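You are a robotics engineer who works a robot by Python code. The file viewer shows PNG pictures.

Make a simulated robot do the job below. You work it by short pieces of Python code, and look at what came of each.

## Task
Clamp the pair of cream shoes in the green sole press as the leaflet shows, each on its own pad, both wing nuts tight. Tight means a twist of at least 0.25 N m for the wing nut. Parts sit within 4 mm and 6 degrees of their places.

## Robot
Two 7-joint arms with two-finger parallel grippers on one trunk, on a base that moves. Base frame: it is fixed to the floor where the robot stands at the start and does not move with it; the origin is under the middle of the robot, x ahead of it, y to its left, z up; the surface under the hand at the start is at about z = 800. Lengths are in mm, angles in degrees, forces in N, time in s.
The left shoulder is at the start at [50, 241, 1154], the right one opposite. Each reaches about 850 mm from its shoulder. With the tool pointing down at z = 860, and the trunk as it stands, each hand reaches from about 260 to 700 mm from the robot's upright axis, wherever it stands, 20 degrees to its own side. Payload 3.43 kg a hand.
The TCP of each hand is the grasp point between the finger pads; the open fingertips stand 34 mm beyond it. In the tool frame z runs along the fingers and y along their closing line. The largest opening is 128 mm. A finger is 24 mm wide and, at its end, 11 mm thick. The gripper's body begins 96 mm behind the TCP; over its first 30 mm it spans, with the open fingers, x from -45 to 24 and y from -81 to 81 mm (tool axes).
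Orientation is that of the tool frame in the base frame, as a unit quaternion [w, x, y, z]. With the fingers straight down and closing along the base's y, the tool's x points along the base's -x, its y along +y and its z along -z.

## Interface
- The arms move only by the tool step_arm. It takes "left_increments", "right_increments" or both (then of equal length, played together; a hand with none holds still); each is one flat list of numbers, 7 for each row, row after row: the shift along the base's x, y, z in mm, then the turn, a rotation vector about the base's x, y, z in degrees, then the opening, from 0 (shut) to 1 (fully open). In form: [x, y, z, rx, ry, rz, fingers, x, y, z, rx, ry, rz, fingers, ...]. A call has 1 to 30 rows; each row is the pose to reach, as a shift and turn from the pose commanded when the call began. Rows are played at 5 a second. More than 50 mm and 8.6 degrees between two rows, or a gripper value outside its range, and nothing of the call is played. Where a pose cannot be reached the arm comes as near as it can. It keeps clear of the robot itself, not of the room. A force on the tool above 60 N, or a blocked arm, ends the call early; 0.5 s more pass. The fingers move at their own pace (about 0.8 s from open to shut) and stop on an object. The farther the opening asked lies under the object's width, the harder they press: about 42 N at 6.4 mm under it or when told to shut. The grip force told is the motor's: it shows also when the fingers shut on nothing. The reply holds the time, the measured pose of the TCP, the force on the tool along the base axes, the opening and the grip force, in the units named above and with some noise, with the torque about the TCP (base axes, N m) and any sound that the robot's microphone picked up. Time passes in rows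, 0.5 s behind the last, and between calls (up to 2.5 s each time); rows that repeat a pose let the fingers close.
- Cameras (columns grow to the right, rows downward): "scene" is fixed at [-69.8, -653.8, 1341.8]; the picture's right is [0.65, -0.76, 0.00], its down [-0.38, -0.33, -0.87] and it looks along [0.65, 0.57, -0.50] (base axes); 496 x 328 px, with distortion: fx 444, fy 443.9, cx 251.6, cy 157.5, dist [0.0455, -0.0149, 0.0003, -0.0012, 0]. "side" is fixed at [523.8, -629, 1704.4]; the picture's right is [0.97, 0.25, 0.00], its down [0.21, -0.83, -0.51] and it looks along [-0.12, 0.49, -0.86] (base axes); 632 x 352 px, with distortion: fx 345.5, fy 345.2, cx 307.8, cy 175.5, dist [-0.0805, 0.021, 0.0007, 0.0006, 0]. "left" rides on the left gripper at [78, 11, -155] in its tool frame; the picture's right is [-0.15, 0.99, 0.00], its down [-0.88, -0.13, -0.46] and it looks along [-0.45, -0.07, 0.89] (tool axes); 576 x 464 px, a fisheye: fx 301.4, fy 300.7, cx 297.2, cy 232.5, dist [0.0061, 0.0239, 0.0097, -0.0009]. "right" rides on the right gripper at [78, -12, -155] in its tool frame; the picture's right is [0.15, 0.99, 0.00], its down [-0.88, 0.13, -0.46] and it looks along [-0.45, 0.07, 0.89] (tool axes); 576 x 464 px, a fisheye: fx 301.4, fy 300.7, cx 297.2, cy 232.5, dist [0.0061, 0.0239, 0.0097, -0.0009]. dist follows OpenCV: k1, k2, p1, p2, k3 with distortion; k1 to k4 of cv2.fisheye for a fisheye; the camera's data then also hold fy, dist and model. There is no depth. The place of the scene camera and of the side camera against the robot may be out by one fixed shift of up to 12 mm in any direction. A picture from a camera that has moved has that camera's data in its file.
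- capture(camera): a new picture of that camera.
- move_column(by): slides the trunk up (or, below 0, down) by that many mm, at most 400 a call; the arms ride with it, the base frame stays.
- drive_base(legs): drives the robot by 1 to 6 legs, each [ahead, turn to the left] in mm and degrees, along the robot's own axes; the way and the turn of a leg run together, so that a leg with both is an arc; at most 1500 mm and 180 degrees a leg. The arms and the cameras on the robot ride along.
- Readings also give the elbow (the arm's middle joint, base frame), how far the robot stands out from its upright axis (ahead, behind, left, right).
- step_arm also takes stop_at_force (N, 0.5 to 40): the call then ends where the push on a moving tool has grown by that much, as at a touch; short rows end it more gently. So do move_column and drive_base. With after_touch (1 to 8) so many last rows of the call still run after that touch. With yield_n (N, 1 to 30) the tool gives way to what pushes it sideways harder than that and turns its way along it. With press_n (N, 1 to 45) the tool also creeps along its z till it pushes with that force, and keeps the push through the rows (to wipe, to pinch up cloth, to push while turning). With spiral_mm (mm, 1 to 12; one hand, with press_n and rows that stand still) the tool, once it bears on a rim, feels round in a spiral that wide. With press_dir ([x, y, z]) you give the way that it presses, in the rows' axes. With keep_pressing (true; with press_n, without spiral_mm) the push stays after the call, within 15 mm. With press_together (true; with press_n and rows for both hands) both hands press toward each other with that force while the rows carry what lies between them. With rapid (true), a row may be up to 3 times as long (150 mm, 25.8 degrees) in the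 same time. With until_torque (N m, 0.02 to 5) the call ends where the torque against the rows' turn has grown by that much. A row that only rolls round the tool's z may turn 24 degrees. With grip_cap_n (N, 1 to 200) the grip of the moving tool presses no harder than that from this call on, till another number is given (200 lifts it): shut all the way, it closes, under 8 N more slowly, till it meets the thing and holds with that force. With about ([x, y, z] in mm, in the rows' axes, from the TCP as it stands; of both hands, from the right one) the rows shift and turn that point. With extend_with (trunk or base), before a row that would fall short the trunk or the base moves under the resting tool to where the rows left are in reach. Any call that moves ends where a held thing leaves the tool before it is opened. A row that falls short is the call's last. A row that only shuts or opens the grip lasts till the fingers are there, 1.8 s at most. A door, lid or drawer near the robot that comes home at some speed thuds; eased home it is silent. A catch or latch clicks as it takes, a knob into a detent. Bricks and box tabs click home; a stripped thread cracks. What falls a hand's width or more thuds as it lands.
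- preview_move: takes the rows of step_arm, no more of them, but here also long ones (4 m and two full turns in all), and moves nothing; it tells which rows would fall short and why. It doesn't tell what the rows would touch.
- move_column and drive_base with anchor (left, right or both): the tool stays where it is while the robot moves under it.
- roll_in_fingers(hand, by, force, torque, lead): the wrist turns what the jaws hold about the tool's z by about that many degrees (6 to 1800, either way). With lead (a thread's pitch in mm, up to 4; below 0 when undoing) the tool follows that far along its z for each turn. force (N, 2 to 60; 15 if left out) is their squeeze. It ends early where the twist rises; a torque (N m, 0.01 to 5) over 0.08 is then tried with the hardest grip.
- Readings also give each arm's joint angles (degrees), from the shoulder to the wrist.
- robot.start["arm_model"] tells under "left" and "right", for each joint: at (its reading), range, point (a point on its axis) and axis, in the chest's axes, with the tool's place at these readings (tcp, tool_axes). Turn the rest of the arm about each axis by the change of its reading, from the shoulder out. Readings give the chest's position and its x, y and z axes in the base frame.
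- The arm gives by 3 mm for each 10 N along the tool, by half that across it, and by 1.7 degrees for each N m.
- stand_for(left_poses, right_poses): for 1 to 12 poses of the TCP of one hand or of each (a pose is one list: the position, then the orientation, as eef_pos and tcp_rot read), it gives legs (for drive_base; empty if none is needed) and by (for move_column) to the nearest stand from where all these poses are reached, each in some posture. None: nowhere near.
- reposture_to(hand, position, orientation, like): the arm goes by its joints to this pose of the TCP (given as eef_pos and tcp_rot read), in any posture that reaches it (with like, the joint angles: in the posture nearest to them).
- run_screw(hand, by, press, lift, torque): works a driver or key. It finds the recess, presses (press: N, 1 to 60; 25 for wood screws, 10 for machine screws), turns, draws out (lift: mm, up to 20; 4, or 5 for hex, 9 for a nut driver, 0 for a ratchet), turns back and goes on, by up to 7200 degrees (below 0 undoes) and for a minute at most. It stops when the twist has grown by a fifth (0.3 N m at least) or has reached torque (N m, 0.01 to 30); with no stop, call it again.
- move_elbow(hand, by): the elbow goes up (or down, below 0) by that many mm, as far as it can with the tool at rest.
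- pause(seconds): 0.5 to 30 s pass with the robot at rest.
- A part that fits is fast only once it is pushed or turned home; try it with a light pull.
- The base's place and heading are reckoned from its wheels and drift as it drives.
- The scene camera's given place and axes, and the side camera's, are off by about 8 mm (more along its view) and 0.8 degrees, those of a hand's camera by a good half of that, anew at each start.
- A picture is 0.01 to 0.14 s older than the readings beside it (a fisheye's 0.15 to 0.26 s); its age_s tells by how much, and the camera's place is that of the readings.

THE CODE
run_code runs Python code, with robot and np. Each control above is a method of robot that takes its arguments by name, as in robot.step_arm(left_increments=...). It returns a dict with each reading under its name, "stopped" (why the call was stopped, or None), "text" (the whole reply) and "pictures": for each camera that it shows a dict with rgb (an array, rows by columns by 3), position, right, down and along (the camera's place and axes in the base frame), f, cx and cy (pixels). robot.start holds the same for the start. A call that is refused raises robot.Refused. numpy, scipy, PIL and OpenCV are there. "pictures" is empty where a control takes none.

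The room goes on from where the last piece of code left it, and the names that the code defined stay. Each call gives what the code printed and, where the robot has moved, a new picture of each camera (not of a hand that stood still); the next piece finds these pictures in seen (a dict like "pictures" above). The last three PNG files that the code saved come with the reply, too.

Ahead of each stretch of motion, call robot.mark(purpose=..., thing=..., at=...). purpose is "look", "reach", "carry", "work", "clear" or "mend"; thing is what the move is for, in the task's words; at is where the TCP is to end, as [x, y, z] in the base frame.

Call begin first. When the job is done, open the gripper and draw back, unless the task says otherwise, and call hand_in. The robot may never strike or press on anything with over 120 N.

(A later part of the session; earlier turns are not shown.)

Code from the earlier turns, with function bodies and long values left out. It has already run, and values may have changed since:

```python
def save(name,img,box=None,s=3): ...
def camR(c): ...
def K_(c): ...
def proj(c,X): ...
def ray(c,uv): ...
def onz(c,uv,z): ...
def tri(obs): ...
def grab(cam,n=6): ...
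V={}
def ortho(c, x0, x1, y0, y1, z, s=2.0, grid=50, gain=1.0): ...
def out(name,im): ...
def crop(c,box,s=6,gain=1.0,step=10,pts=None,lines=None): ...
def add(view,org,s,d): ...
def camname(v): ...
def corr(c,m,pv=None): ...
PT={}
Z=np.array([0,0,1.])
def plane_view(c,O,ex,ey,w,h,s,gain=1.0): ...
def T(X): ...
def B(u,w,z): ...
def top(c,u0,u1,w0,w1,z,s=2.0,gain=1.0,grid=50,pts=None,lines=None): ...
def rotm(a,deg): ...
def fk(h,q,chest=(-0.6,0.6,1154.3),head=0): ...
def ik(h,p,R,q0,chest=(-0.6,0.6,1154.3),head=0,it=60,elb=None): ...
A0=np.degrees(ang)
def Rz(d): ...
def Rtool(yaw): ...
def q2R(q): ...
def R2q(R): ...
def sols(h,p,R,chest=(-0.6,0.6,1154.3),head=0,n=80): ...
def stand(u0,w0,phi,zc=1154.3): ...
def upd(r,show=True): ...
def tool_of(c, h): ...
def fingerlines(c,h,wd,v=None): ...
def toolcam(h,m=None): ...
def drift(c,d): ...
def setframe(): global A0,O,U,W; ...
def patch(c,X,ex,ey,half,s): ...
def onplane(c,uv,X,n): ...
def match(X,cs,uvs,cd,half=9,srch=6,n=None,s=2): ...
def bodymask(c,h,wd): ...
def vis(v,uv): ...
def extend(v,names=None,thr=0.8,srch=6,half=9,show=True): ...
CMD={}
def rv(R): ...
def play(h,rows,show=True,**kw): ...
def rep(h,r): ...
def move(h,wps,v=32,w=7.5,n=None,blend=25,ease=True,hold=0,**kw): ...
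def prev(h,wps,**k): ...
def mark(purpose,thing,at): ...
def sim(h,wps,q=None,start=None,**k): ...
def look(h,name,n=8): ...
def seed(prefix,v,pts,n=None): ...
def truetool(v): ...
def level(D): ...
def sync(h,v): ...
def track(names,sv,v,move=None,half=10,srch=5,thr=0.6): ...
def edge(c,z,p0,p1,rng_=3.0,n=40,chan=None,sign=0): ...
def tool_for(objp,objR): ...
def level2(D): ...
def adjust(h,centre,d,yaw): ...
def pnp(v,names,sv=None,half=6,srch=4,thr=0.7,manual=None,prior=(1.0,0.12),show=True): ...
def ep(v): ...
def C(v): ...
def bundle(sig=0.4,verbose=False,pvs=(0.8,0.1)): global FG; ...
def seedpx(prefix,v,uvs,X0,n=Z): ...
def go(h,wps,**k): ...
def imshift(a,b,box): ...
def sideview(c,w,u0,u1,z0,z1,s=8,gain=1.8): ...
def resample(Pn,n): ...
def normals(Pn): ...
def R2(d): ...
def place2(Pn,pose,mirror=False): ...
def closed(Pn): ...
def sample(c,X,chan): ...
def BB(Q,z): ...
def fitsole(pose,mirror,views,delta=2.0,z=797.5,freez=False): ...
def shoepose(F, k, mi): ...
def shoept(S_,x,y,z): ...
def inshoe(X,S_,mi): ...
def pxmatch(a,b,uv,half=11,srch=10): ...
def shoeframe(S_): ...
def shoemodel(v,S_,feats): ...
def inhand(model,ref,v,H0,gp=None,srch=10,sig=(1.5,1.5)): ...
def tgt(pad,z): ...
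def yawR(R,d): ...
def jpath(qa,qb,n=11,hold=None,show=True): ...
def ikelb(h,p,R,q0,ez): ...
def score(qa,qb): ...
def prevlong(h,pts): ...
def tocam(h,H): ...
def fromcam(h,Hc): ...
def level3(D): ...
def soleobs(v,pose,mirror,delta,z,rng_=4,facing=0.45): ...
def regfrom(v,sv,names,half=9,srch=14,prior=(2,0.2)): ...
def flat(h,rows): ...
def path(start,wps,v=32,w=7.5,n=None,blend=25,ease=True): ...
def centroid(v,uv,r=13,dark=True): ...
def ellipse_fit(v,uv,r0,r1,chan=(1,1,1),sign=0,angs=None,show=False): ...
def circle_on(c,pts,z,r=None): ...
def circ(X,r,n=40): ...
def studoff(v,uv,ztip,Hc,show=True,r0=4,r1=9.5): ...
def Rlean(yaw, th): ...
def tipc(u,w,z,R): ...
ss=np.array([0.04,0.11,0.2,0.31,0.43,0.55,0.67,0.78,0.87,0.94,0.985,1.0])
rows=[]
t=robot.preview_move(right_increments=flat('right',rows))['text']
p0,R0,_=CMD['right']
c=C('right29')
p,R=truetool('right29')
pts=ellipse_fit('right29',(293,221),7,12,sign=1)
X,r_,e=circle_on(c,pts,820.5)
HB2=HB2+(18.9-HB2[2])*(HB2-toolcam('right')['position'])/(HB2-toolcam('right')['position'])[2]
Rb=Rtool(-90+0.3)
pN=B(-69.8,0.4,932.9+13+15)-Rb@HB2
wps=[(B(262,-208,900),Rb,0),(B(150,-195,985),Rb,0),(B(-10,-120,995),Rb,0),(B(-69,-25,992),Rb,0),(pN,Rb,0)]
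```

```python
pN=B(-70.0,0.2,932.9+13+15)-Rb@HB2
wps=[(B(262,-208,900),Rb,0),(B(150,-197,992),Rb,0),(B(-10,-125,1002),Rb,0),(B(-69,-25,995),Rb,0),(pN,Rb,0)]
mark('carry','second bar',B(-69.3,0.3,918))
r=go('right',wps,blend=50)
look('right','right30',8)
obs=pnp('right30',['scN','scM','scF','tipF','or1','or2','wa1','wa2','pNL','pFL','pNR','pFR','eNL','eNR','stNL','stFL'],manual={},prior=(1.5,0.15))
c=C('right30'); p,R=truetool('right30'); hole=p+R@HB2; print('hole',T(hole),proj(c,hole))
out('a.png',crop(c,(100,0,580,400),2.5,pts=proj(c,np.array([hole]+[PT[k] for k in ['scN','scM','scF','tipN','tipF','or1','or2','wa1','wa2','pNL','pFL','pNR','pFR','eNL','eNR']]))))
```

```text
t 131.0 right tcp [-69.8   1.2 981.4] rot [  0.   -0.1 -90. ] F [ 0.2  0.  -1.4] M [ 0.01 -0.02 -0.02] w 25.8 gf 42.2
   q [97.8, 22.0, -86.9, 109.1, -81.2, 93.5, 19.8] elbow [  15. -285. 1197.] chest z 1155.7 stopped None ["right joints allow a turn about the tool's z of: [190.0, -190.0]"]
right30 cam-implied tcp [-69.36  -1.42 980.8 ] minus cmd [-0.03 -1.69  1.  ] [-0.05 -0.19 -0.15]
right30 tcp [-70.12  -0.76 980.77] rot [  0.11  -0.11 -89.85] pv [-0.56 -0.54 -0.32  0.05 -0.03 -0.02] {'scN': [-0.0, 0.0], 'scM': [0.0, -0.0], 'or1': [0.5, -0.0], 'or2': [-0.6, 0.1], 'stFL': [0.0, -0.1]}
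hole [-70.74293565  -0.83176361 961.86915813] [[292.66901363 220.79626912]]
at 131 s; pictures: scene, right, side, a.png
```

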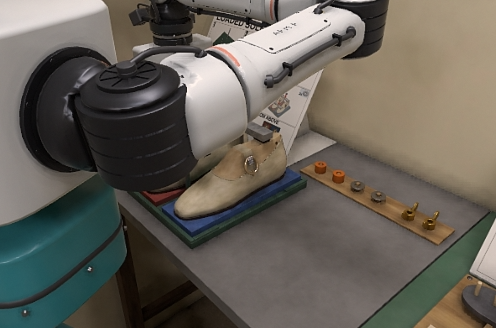

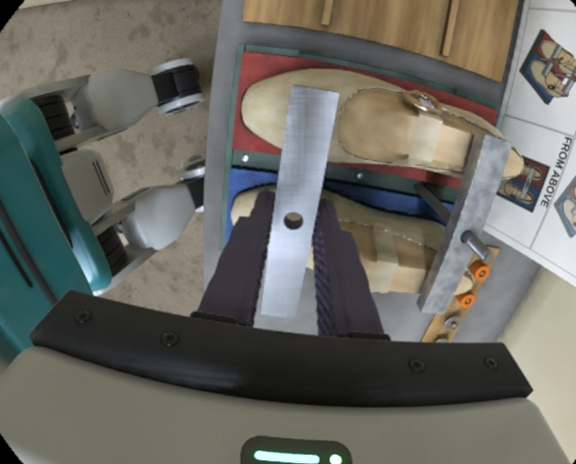

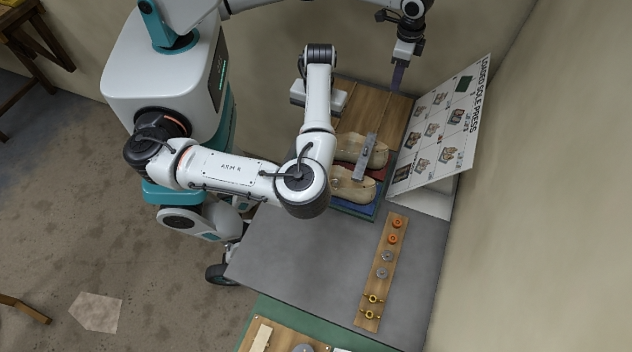

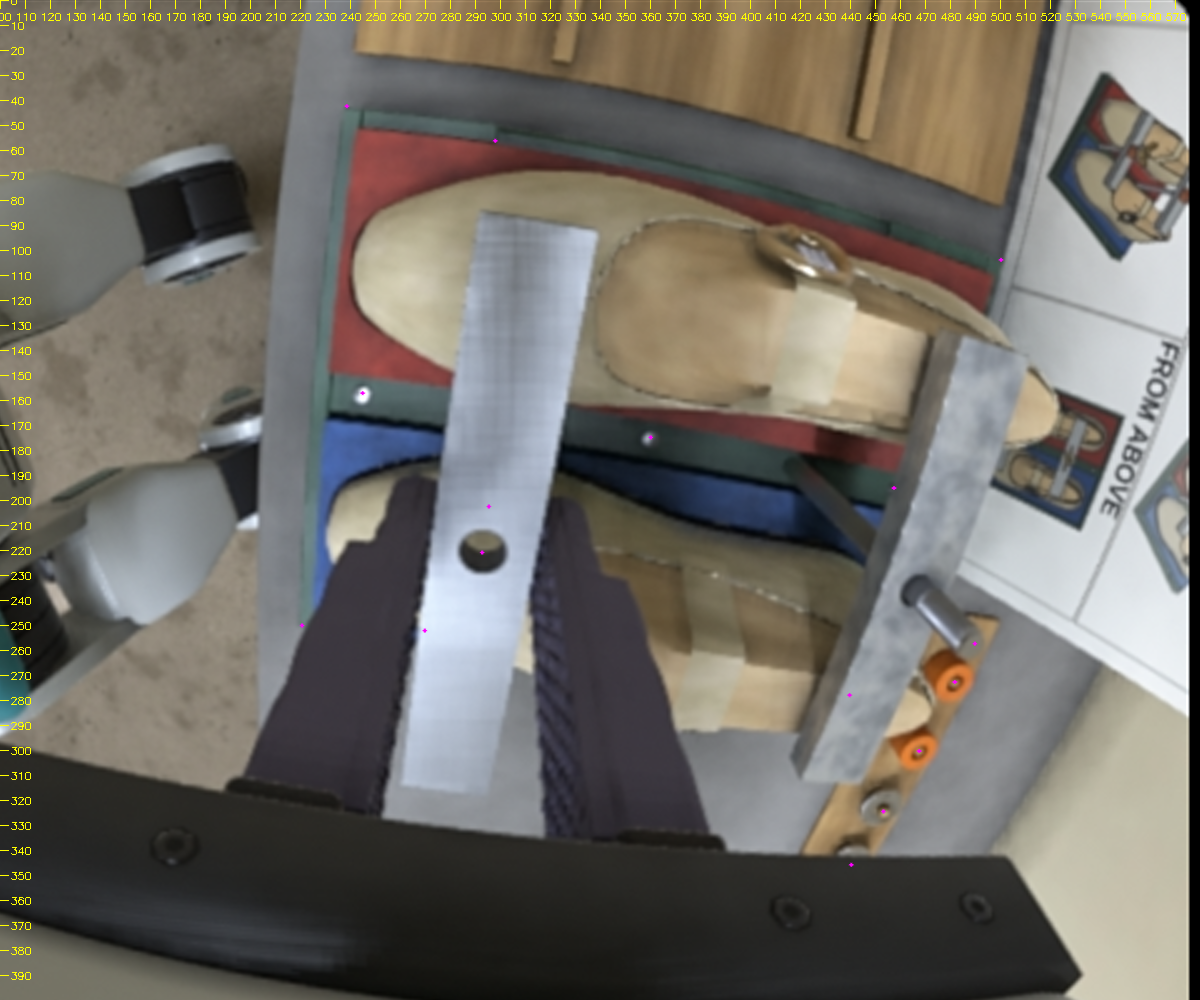

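```python
out('a.png',crop(c,(470,240,505,275),20,gain=1.3,pts=proj(c,np.array([PT['tipF'],B(68,0.1,974.7)]))))
out('b.png',crop(c,(210,20,380,200),5,gain=1.3,pts=proj(c,np.array([PT[k] for k in ['scN','scM','pNL','eNL','iNL','ribNL','ribNR']]))))
V['left_b2']=grab('left',8)
out('c.png',crop(V['left_b2'],(0,0,200,280),4,gain=1.3))
```

```text
at 131 s; pictures: a.png, b.png, c.png
```

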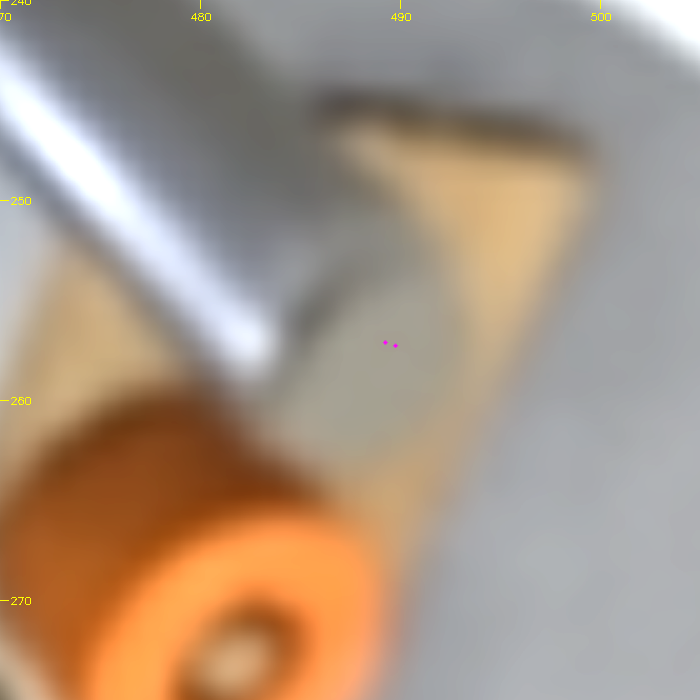

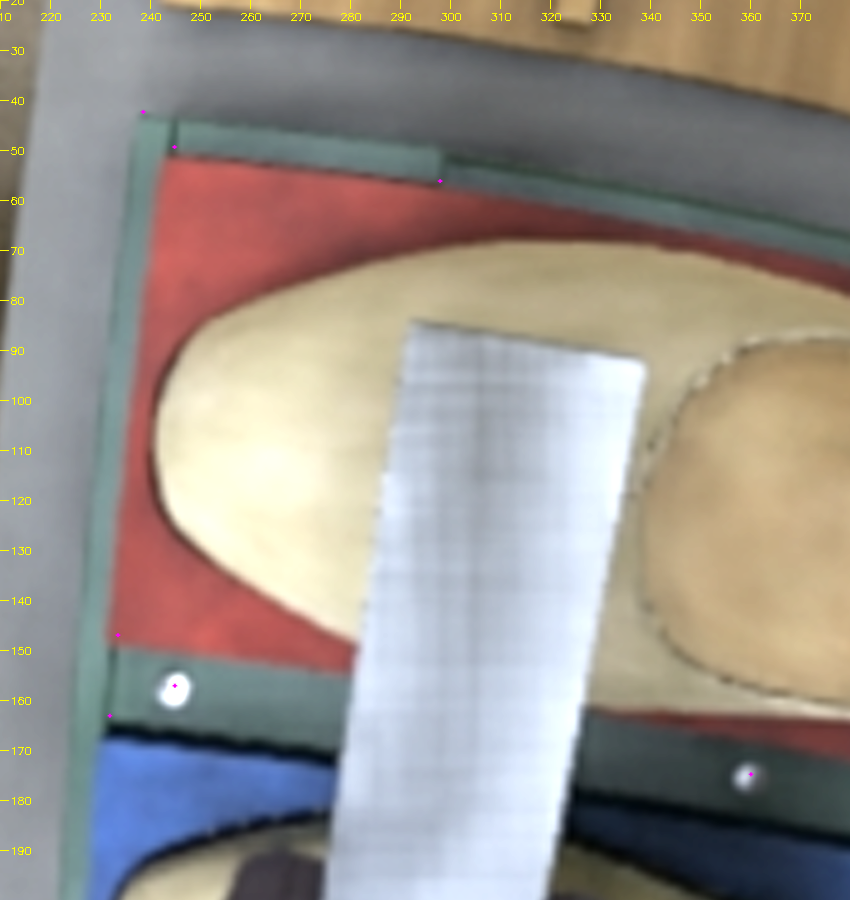

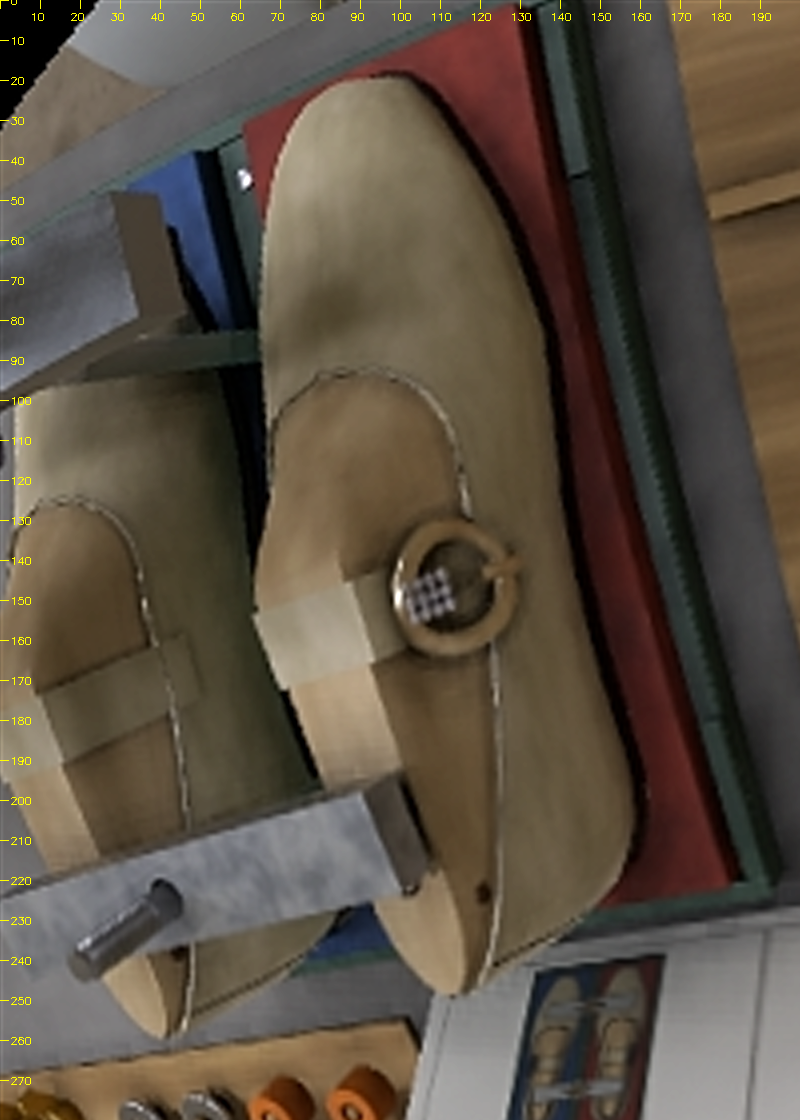

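```python
PT['tipF']=B(68.1,0.1,974.7)
man={'tipF':np.array([488.5,258.2]),'scN':np.array([244.9,157.7]),'scM':np.array([359.8,175.3]),'pNL':np.array([237.9,43.1])}
obs=pnp('right30',['or1','or2','wa1','stFL'],manual=man,prior=(1.5,0.15))
c=C('right30'); p,R=truetool('right30'); hole=p+R@HB2; print('hole',T(hole),proj(c,hole), 'tipN',T(PT['tipN']))
```

```text
right30 tcp [-69.89   0.29 980.87] rot [  0.01  -0.17 -89.95] pv [ 0.07 -1.66 -0.86 -0.04 -0.11  0.05] {'tipF': [0.1, -0.2], 'scN': [-0.2, 0.1], 'scM': [0.0, -0.0], 'pNL': [0.1, -0.0], 'or1': [0.4, 0.1], 'or2': [-0.7, 0.1], 'stFL': [-0.1, -0.0]}
hole [-70.51852692   0.18469819 961.97142093] [[292.66901363 220.79626912]] tipN [-69.59801604   0.37499118 932.89190432]
at 131 s; pictures: none, as the robot has not moved
```

```python
p0,R0,g=CMD['right']
p1=p0+Rz(A0)@np.array([0.6,0.1,0])
dz=np.cumsum([2,3,3,2.5,2,2,2,2,2.5,3,3.5,3.5,3,1.5,0.5])
rows=[(p1-Z*x,R0,0) for x in dz]; print(dz[-1])
r=play('right',rows,stop_at_force=5)
look('right','right31',8)
man={}
obs=pnp('right31',['scN','scM','or1','or2','wa1','stFL','pNL'],sv='right30',manual=man,prior=(1.5,0.15))
c=C('right31'); p,R=truetool('right31'); hole=p+R@HB2
out('a.png',crop(c,(270,195,315,245),18,gain=1.1,lines=[proj(c,circ(hole,5.8))]))
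```

```text
36.0
t 134.5 right tcp [-69.7   1.1 944.1] rot [ -0.1  -0.  -90. ] F [ 0.7 -0.7 -1.8] M [0.01 0.03 0.02] w 25.8 gf 42.1
   q [94.3, 22.3, -89.8, 110.0, -85.7, 90.5, 20.0] elbow [  15. -288. 1177.] chest z 1155.7 stopped None ["right joints allow a turn about the tool's z of: [150.0, -190.0]"]
right31 cam-implied tcp [-69.17  -0.68 944.85] minus cmd [-0.44 -1.05  1.05] [-0.11  0.01 -0.2 ]
right31 tcp [-69.27   0.01 944.41] rot [ -0.04  -0.11 -89.85] pv [-0.19 -0.8   0.07  0.01  0.07 -0.02] {'scN': [0.2, -0.1], 'scM': [-0.4, 0.1], 'or1': [0.2, -0.0], 'stFL': [0.0, 0.0]}
at 135 s; pictures: scene, right, side, a.png
```

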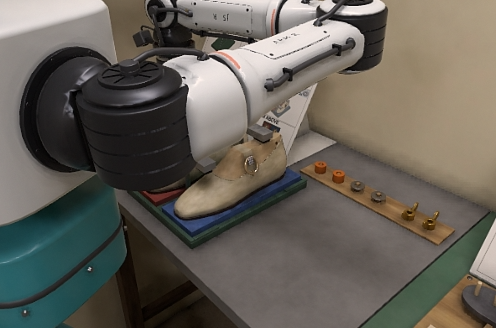

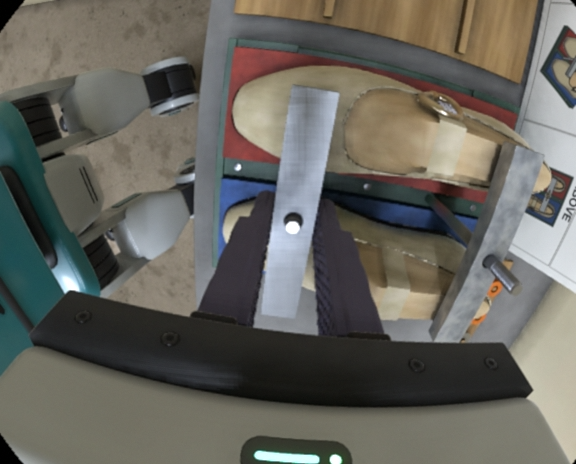

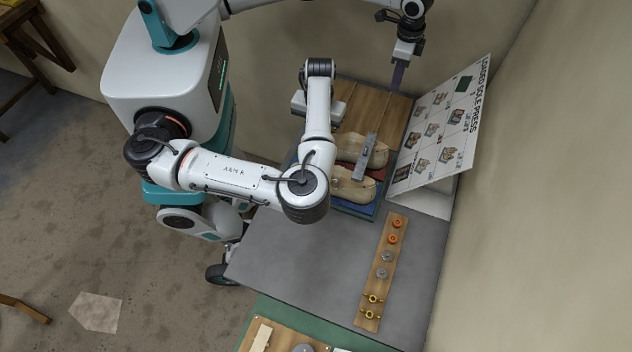

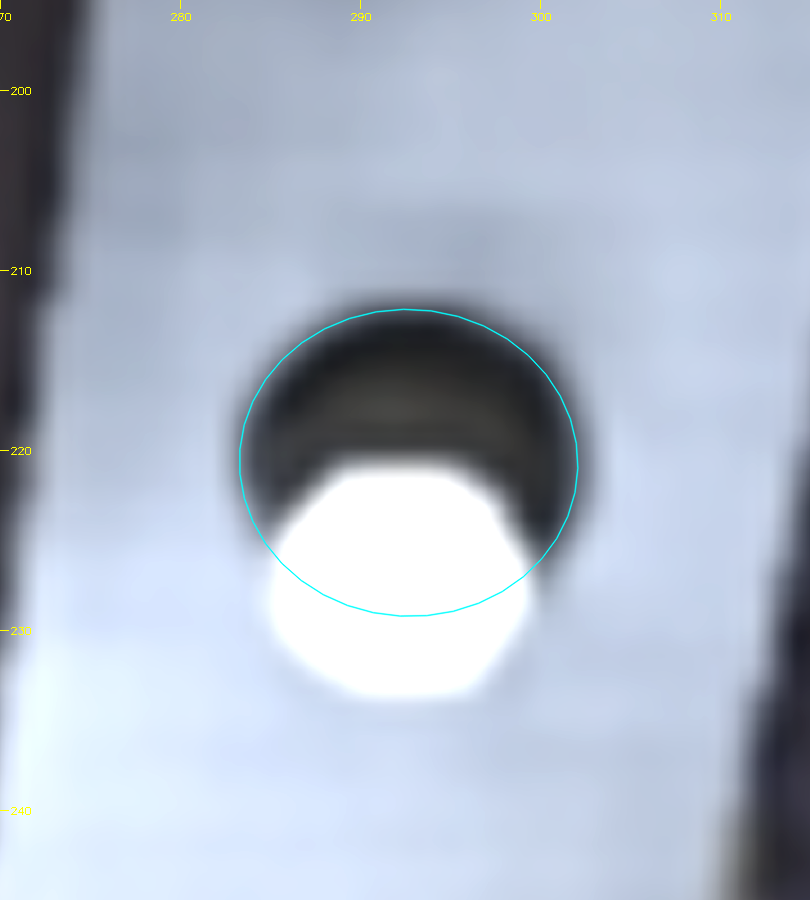

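```python
c,hole,X,pts=studoff('right31',(292.2,227.3),932.9,HB2)
d=T(X)-T(hole); d[2]=0
if np.linalg.norm(d)<1.2:
    p0,R0,g=CMD['right']
    p1=p0+Rz(A0)@d*0.8
    dz=np.cumsum([1,1.5,1.5,1.5,2,3,3,2.5,2,1.5,1.5,1.3,1.3,1.3,1.3,1.3,1.3,1.3,1.3,1.3,1.3,1.3,1.3])
    rows=[(p1-Z*x,R0,0) for x in dz]; print(dz[-1])
    r=play('right',rows,stop_at_force=7)
    look('right','right32',8); V['scene_b2']=grab('scene',8); V['left_b2']=grab('left',8)
    out('a.png',crop(V['scene_b2'],(140,110,320,260),6,gain=1.4))
    out('b.png',crop(V['left_b2'],(0,0,200,280),4,gain=1.3))
```

```text
right31 hole [-69.93  -0.09 925.51] tip [-69.92  -0.97 932.9 ] r 4.33 stud-hole [ 0.01 -0.89  7.39]
36.599999999999994
t 139.1 right tcp [-68.5   0.2 917.2] rot [ -0.1  -0.  -90. ] F [-0.2  0.1  1. ] M [ 0.01  0.01 -0.03] w 25.8 gf 41.8
   q [91.6, 22.3, -92.1, 110.2, -89.1, 88.2, 20.1] elbow [  16. -287. 1162.] chest z 1155.6 stopped stopped in row 21 (right hand): the force on the tool changed by as much as was asked; the commanded pose now lies on the row's line, as far along as the tool got ["right joints allow a turn about the tool's z of: [150.0, -190.0]", "stopped in row 21 (right hand): the force on the tool changed by as much as was asked; the commanded pose now lies on the row's line, as far along as the tool got"]
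right32 cam-implied tcp [-68.22  -0.89 915.77] minus cmd [ 0.24 -1.06 -1.43] [-0.03 -0.11  0.09]
at 139 s; pictures: scene, right, side, a.png, b.png
```

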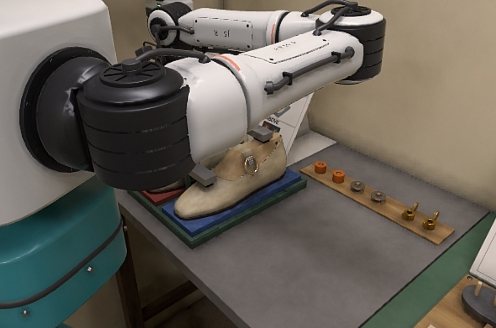

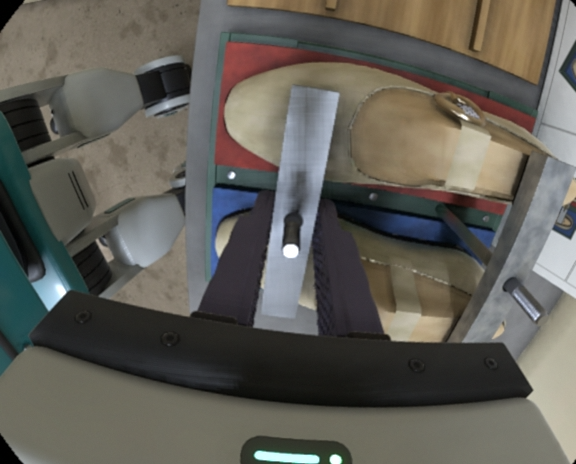

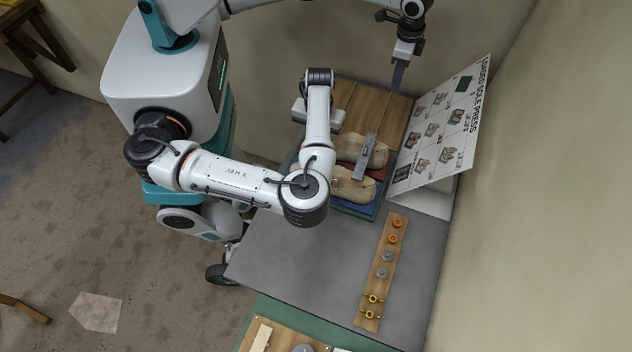

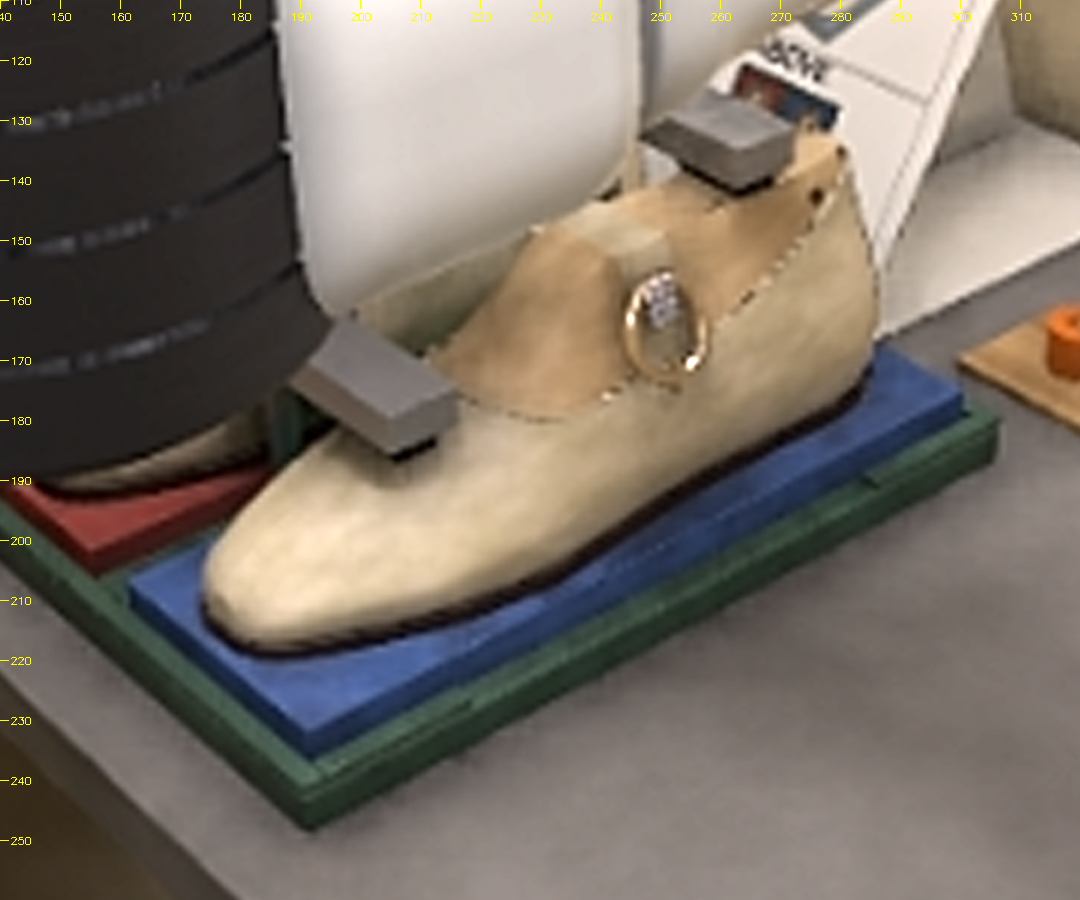

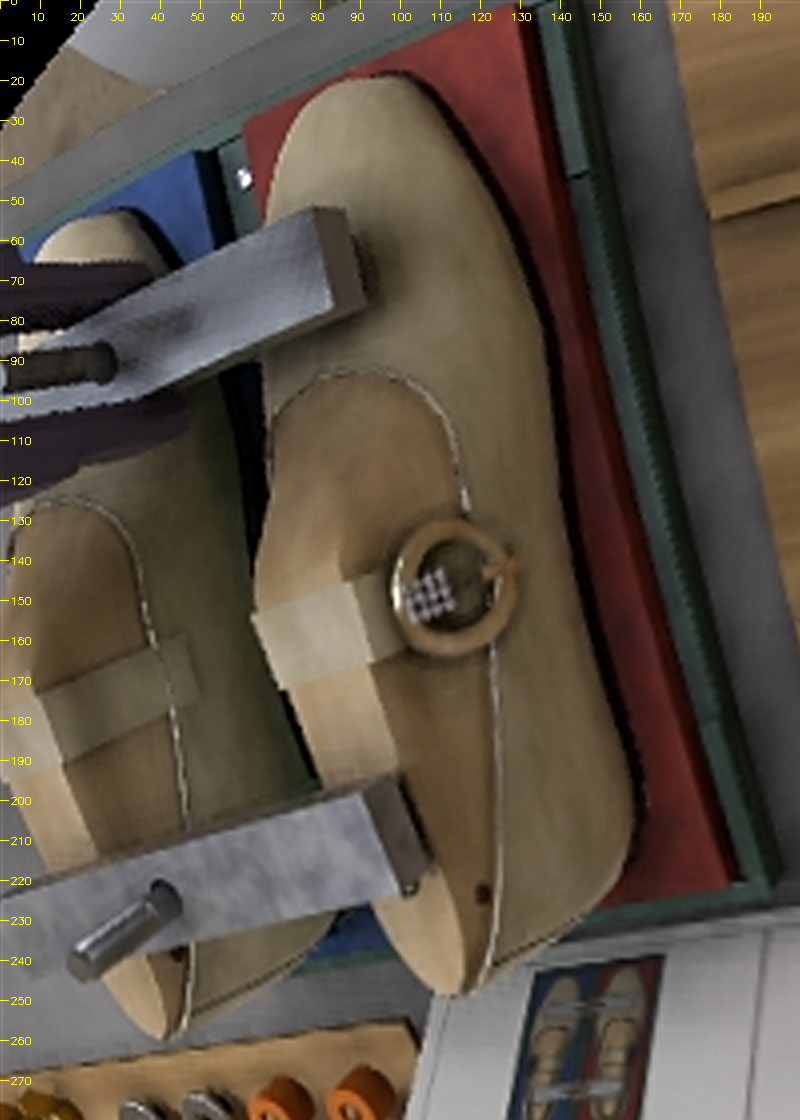

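```python
obs=pnp('right32',['scN','scM','scF','pNL'],sv='right31',manual={},prior=(1.5,0.15))
sync('right','right32'); g=40/128
p0,R0,_=CMD['right']; R9=Rtool(-90)
mark('clear','second bar',B(-69,-3,985))
play('right',[(p0,R0,g)],show=False)
mark('reach','orange spring',B(211.4,-99.8,842))
wps=[(B(-68,-4,992),R9,g),(B(130,-85,1000),R9,g),(B(208,-99.8,935),R9,g),(B(211.4,-99.8,872),R9,g)]
r=go('right',wps,blend=25)
look('right','right33',8)
obs=pnp('right33',['or1','or2','wa1','wa2','stNL','stFL','pFR','scF','lfBR','tipF'],manual={},prior=(1.5,0.15))
c=C('right33')
out('a.png',crop(c,(60,0,540,400),2.5,pts=proj(c,np.array([PT[k] for k in ['or1','or2','wa1','wa2','stNL','stFL','pFR','scF','tipF']]))))
```

```text
right32 tcp [-69.19  -0.18 915.07] rot [ -0.09  -0.04 -89.86] pv [-0.74 -0.93  0.23  0.04 -0.04 -0.06] {'scN': [-0.0, 0.0], 'scF': [-0.0, -0.1]}
t 143.6 right tcp [212.4 -98.6 873.9] rot [  0.    0.  -89.8] F [-0.3 -0.2  0.7] M [ 0.02  0.   -0.01] w 39.8 gf 0.1
   q [85.2, 29.3, -89.9, 59.6, -92.6, 85.8, -37.4] elbow [  14. -325. 1130.] chest z 1155.7 stopped None ["right joints allow a turn about the tool's z of: [210.0, -130.0]"]
right33 cam-implied tcp [ 211.67 -100.43  873.15] minus cmd [ 0.27 -0.63  1.15] [-0.02 -0.08  0.15]
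right33 tcp [213.01 -99.75 874.76] rot [  0.08   0.01 -89.53] pv [ 1.04  0.55 -1.65  0.08  0.13 -0.3 ] {'or1': [0.7, 0.0], 'or2': [0.0, -0.1], 'stNL': [0.6, -0.9], 'scF': [-1.1, -0.0], 'lfBR': [-0.4, 2.6]}
at 144 s; pictures: scene, right, side, a.png
```

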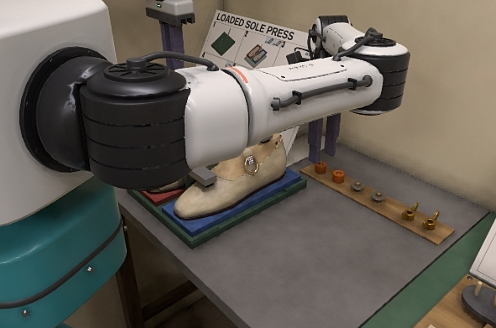

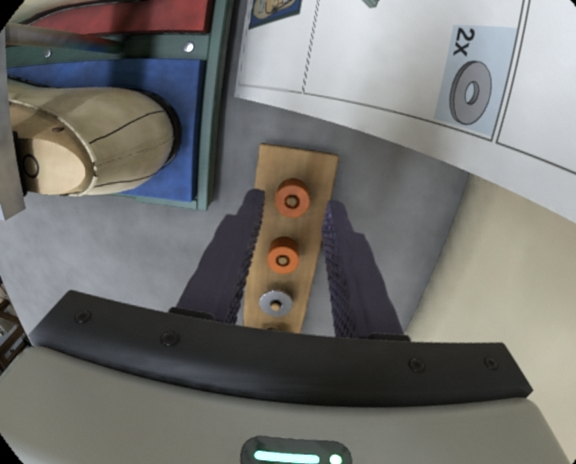

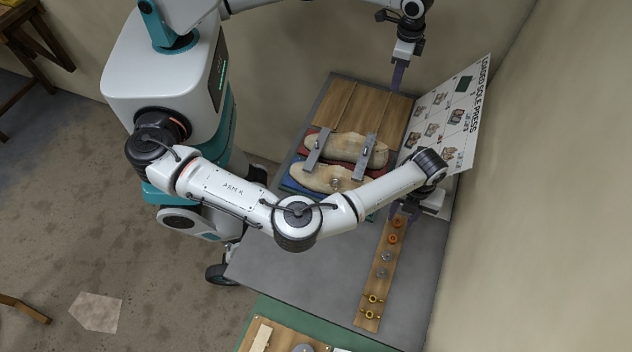

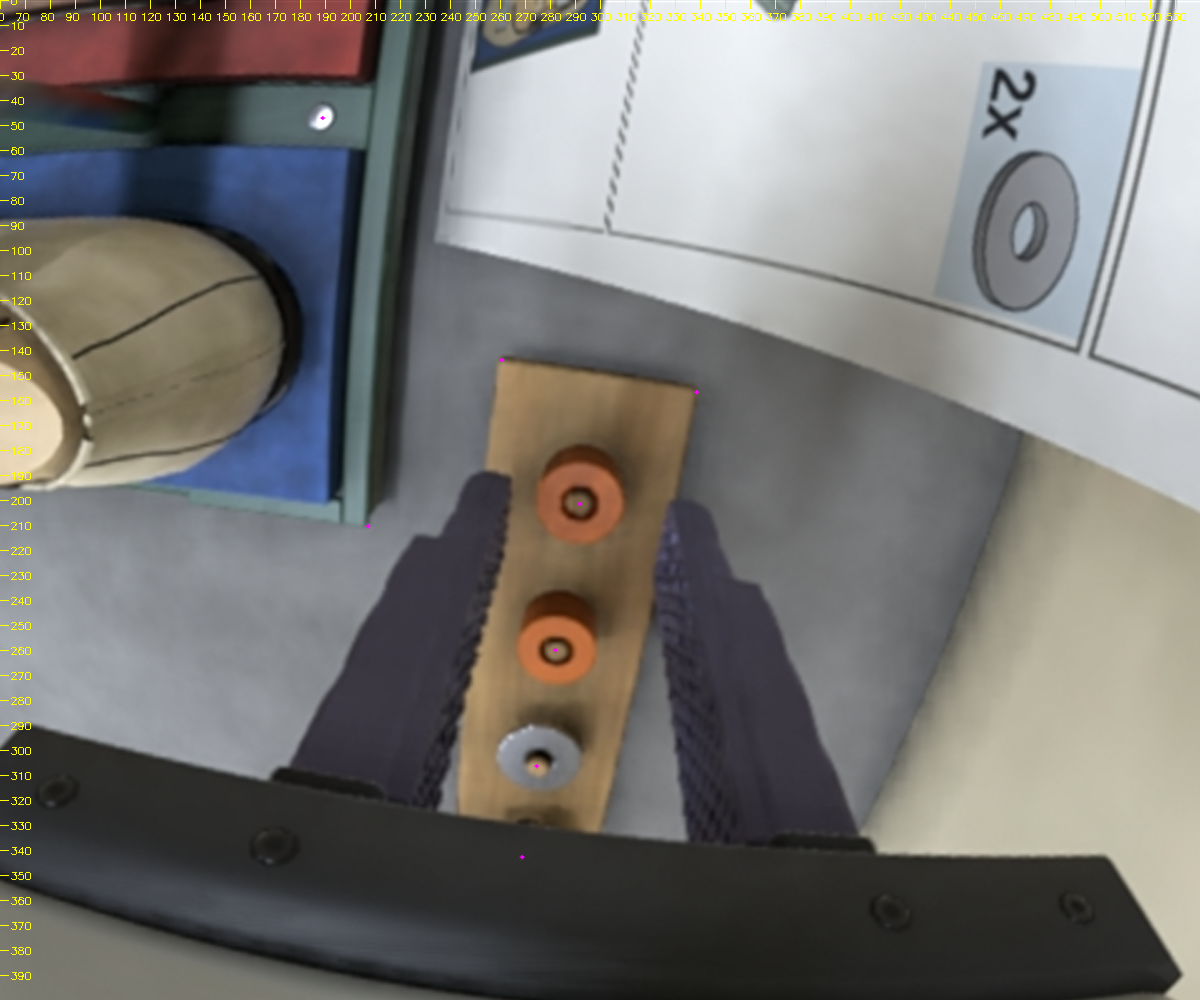

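```python
obs=pnp('right33',['or1','or2','wa1','stNL','stFL','pFR','scF'],manual={},prior=(1.0,0.12))
c=C('right33'); p,R=truetool('right33')
pts=ellipse_fit('right33',(291.8,201.3),5.5,10,chan=(1,0,0),sign=1)
X,r_,e=circle_on(c,pts,822.6); print('spring hole',T(X),r_,e)
sync('right','right33')
pg=X-R9@np.array([0,-0.6,19.5]); print(T(pg))
if np.linalg.norm((X-PT['or1'])[:2])<1.5:
    r=go('right',[(pg+Z*20,R9,g),(pg,R9,g)],v=8,blend=8,ease=([0.6],[0.6,0.25]))
    r=play('right',[(pg,R9,0)])
    look('right','right34',8)
    obs=pnp('right34',['or2','wa1','stNL','stFL','pFR','scF'],sv='right33',manual={},prior=(1.0,0.12))
    out('a.png',crop(V['right34'],(240,160,350,280),8,gain=1.3))
```

```text
right33 tcp [213.05 -99.72 874.5 ] rot [  0.11  -0.06 -89.67] pv [ 1.14  0.31 -1.44  0.05  0.12 -0.15] {'or1': [0.5, 0.2], 'or2': [0.0, 0.0], 'stNL': [0.2, -0.7], 'scF': [-1.8, 0.2]}
spring hole [210.95405881 -99.7206885  822.6       ] 5.457602499700756 0.07920591147539557
[211.55405881 -99.7206885  842.1       ]
t 145.2 right tcp [210.5 -99.9 841.6] rot [  0.1  -0.1 -90.4] F [ 0.5 -0.1 -0.2] M [ 0.01 -0.02 -0.01] w 39.8 gf 0.0
   q [82.1, 28.8, -90.7, 58.8, -93.7, 82.6, -37.0] elbow [  14. -324. 1117.] chest z 1155.7 stopped None ["right joints allow a turn about the tool's z of: [210.0, -130.0]"]
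t 146.0 right tcp [210.5 -99.9 841.5] rot [  0.1  -0.1 -90.4] F [ 0.5  0.4 -1.3] M [-0.01 -0.   -0.01] w 23.8 gf 42.2
   q [82.1, 28.8, -90.7, 58.8, -93.7, 82.6, -37.0] elbow [  14. -324. 1117.] chest z 1155.7 stopped None ["right joints allow a turn about the tool's z of: [210.0, -130.0]"]
right34 cam-implied tcp [ 209.3  -101.46  841.24] minus cmd [-2.25 -1.74 -0.86] [-0.02 -0.07 -0.18]
right34 tcp [210.58 -99.2  840.45] rot [  0.19  -0.02 -90.  ] pv [ 1.12 -1.83 -0.24  0.12  0.16 -0.13] {'or2': [0.3, 0.3], 'stNL': [0.8, -0.7], 'pFR': [-0.1, -1.3], 'scF': [-0.9, 0.9]}
at 146 s; pictures: scene, right, side, a.png
```

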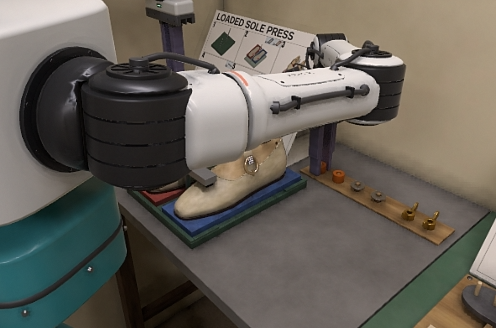

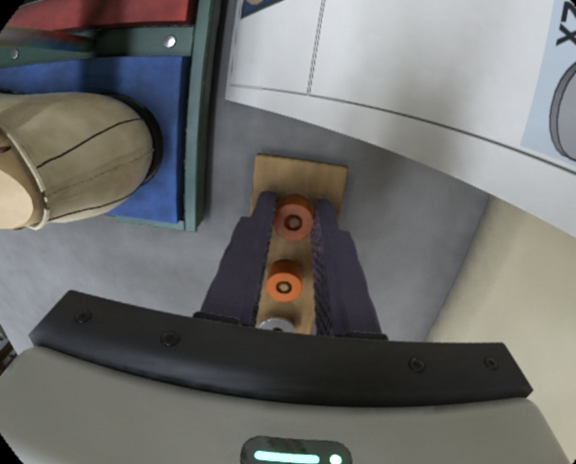

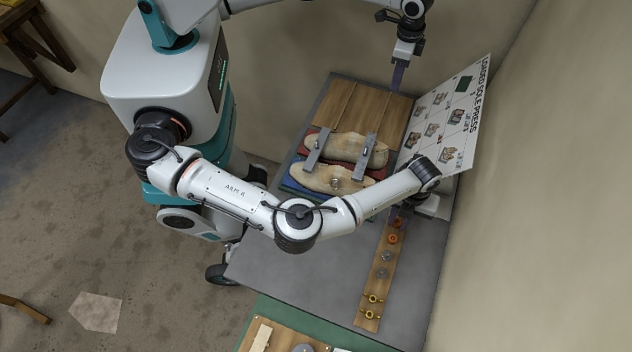

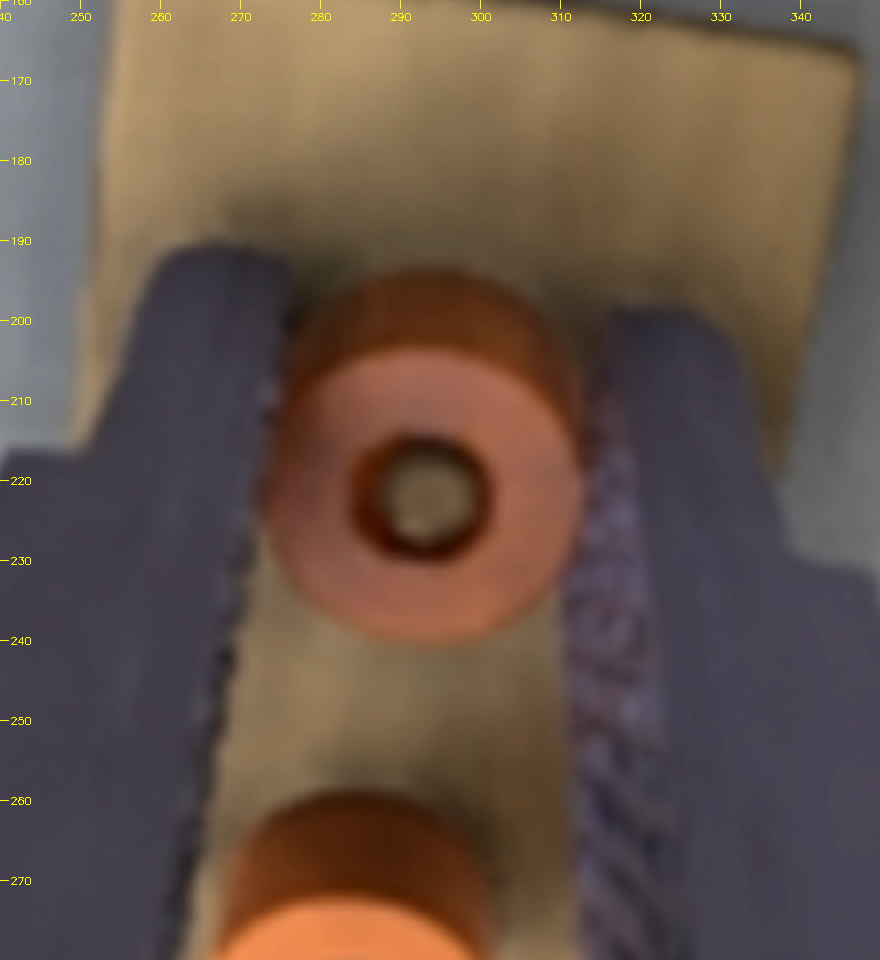

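```python
tc=toolcam('right')
def intool(pts,z):
    X,r_,e=circle_on(tc,pts,z); return X,r_,e
pts=ellipse_fit('right34',(292.6,222.3),6.5,11.5,chan=(1,0.5,0),sign=1)
HS,r_,e=intool(pts,18.5); print(HS,r_,e)
pts2=ellipse_fit('right34',(292.8,222.3),16,23,chan=(1,0,-1),sign=-1,angs=np.arange(20,165,7.5)); print(intool(pts2,18.5))
sync('right','right34'); CMD['right'][2]=0
p0,R0,_=CMD['right']
pF=PT['tipF']+Z*(12+19)-R9@HS; print(T(pF))
wps=[(p0+Z*45,R9,0),(B(185,-92,960),R9,0),(B(100,-30,1035),R9,0),(pF+Z*6,R9,0),(pF,R9,0)]
mark('carry','orange spring',B(68.7,0.5,978))
rows=[(p0+Z*x,R9,0) for x in (2,7,16,28)]
start=rows[-1]; rows+=path(start,wps,blend=30,ease=([0.6],[0.65,0.3,0.06]))
t=robot.preview_move(right_increments=flat('right',rows))['text']; print(t,len(rows))
if 'every row is in reach' in t:
    r=play('right',rows)
    look('right','right35',8)
    obs=pnp('right35',['scN','scM','scF','tipN','or2','wa1','wa2','pNL','pFL','pNR','pFR','eNL','stNL','stFL'],manual={},prior=(1.5,0.15))
    c=C('right35'); p,R=truetool('right35'); hole=p+R@HS; print('hole',T(hole))
    out('a.png',crop(c,(100,20,460,340),3.2,pts=proj(c,np.array([hole,B(68.1,0.1,940)]+[PT[k] for k in ['scN','scM','scF','tipN','tipF','or1','or2','pNL','pFL','pNR','pFR']]))))
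```

```text
[-0.96328535 -0.53686108 18.5       ] 5.593672863639412 0.054288375879991246
(array([-0.4527352 , -0.37846555, 18.5       ]), np.float64(13.261914357446884), np.float64(0.093529153643507))
[  68.63686108    1.06328535 1024.2       ]
every row is in reach 16
t 149.8 right tcp [  68.5    1.3 1023.7] rot [  0.1  -0.1 -90.4] F [-0.5 -0.4 -0.2] M [0.02 0.02 0.01] w 23.8 gf 42.2
   q [100.3, 22.3, -85.4, 81.6, -81.8, 99.8, -6.9] elbow [   9. -290. 1206.] chest z 1153.0 stopped None ["right joints allow a turn about the tool's z of: [180.0, -160.0]"]
right35 cam-implied tcp [  67.68   -0.85 1022.41] minus cmd [-0.96 -1.92 -1.79] [-0.   -0.04 -0.27]
right35 tcp [  67.95    0.68 1023.37] rot [  0.17  -0.05 -90.29] pv [ 0.19 -0.7  -1.54  0.06  0.1   0.06] {'scM': [-0.5, -0.2], 'scF': [-0.1, 0.1], 'pNR': [0.2, -0.1], 'stNL': [0.7, 0.1]}
hole [  67.45397756   -0.25828104 1004.8723712 ]
at 150 s; pictures: scene, right, side, a.png
```

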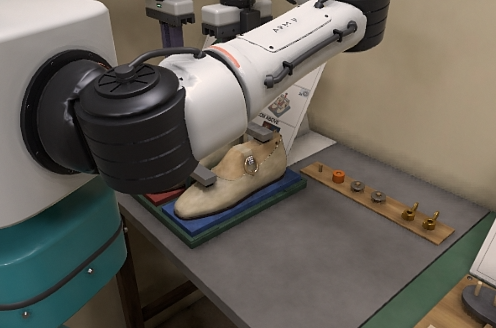

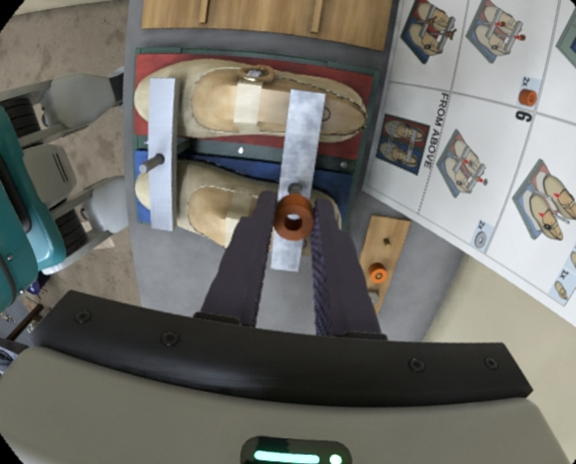

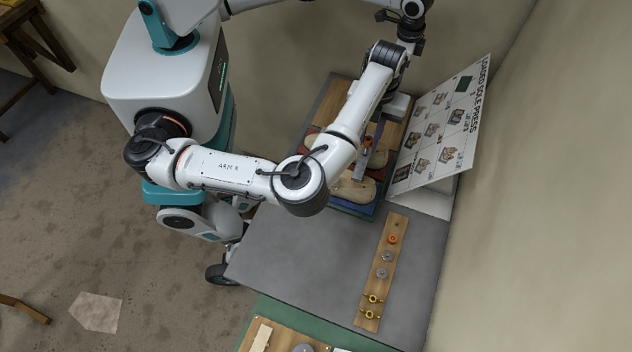

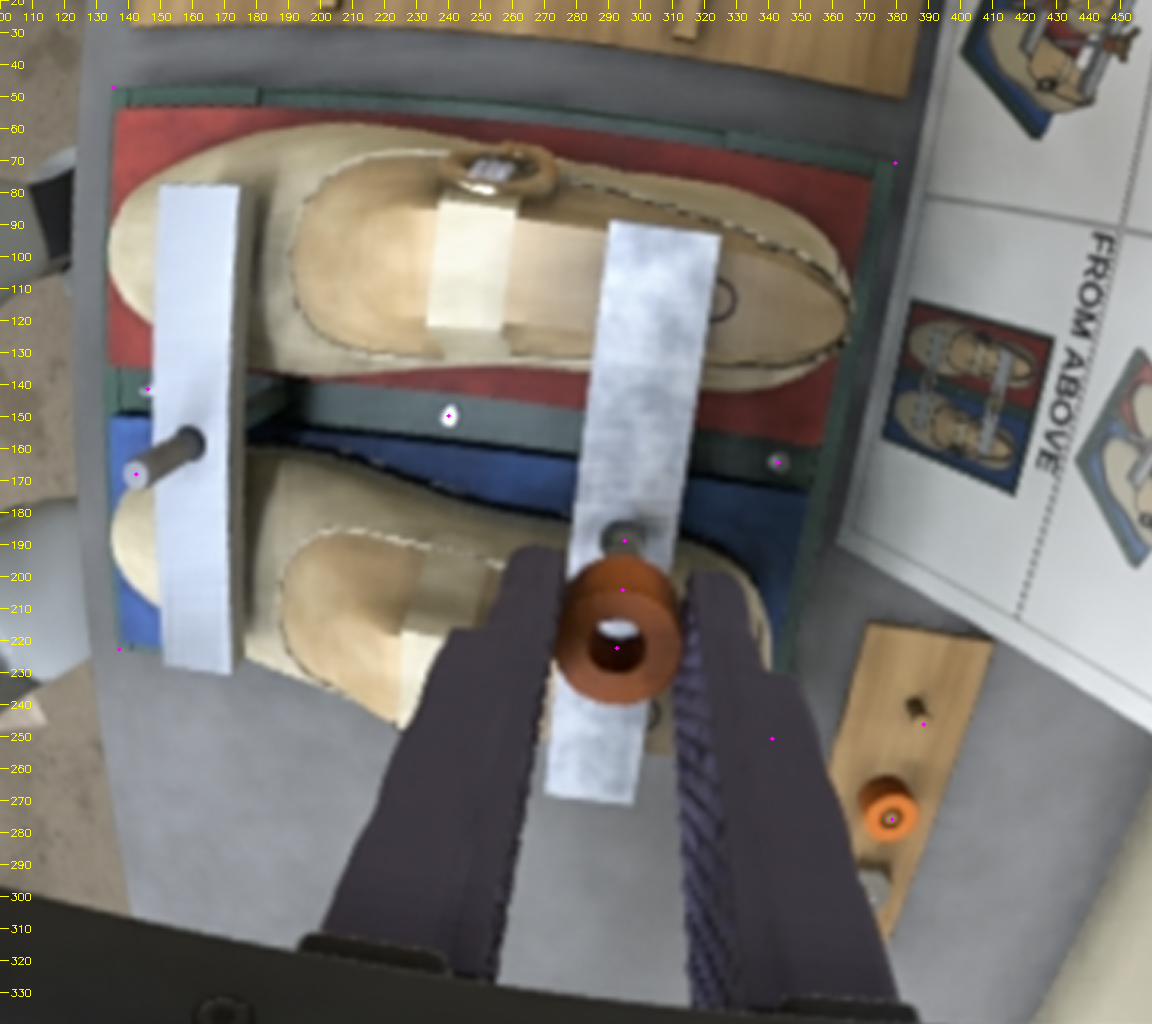

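```python
p0,R0,g=CMD['right']
p1=p0+Rz(A0)@np.array([0.55,0.3,0])
dz=np.cumsum([2,3,3,2.5,2,2,2.5,3,3.5,3.5,3.5,2.5,1,0.5])
rows=[(p1-Z*x,R0,0) for x in dz]; print(dz[-1])
r=play('right',rows,stop_at_force=4)
look('right','right36',8)
obs=pnp('right36',['scM','scF','tipN','or2','pNL','pFL','pNR','stNL','stFL'],manual={},prior=(1.5,0.15))
c=C('right36'); p,R=truetool('right36'); hole=p+R@HS
out('a.png',crop(c,(265,185,320,250),14,gain=1.2,lines=[proj(c,circ(hole,5.6))]))
```

```text
34.5
t 152.9 right tcp [ 68.2   0.6 989.9] rot [  0.1  -0.1 -90.4] F [0.4 0.1 0.2] M [ 0.02 -0.01  0.02] w 23.8 gf 41.8
   q [97.1, 23.1, -86.9, 83.7, -84.2, 96.6, -6.3] elbow [  13. -294. 1191.] chest z 1153.0 stopped None ["right joints allow a turn about the tool's z of: [180.0, -160.0]"]
right36 cam-implied tcp [ 67.6    0.78 988.89] minus cmd [-1.59 -0.58 -0.81] [ 0.01 -0.01 -0.34]
right36 tcp [ 67.8   -0.19 987.77] rot [  0.24  -0.16 -90.4 ] pv [-0.5   0.39  1.44  0.    0.2   0.17] {'scM': [-0.9, 0.0], 'scF': [-0.4, 0.2], 'pNR': [0.8, -0.9], 'stNL': [1.3, 0.2]}
at 153 s; pictures: scene, right, side, a.png
```

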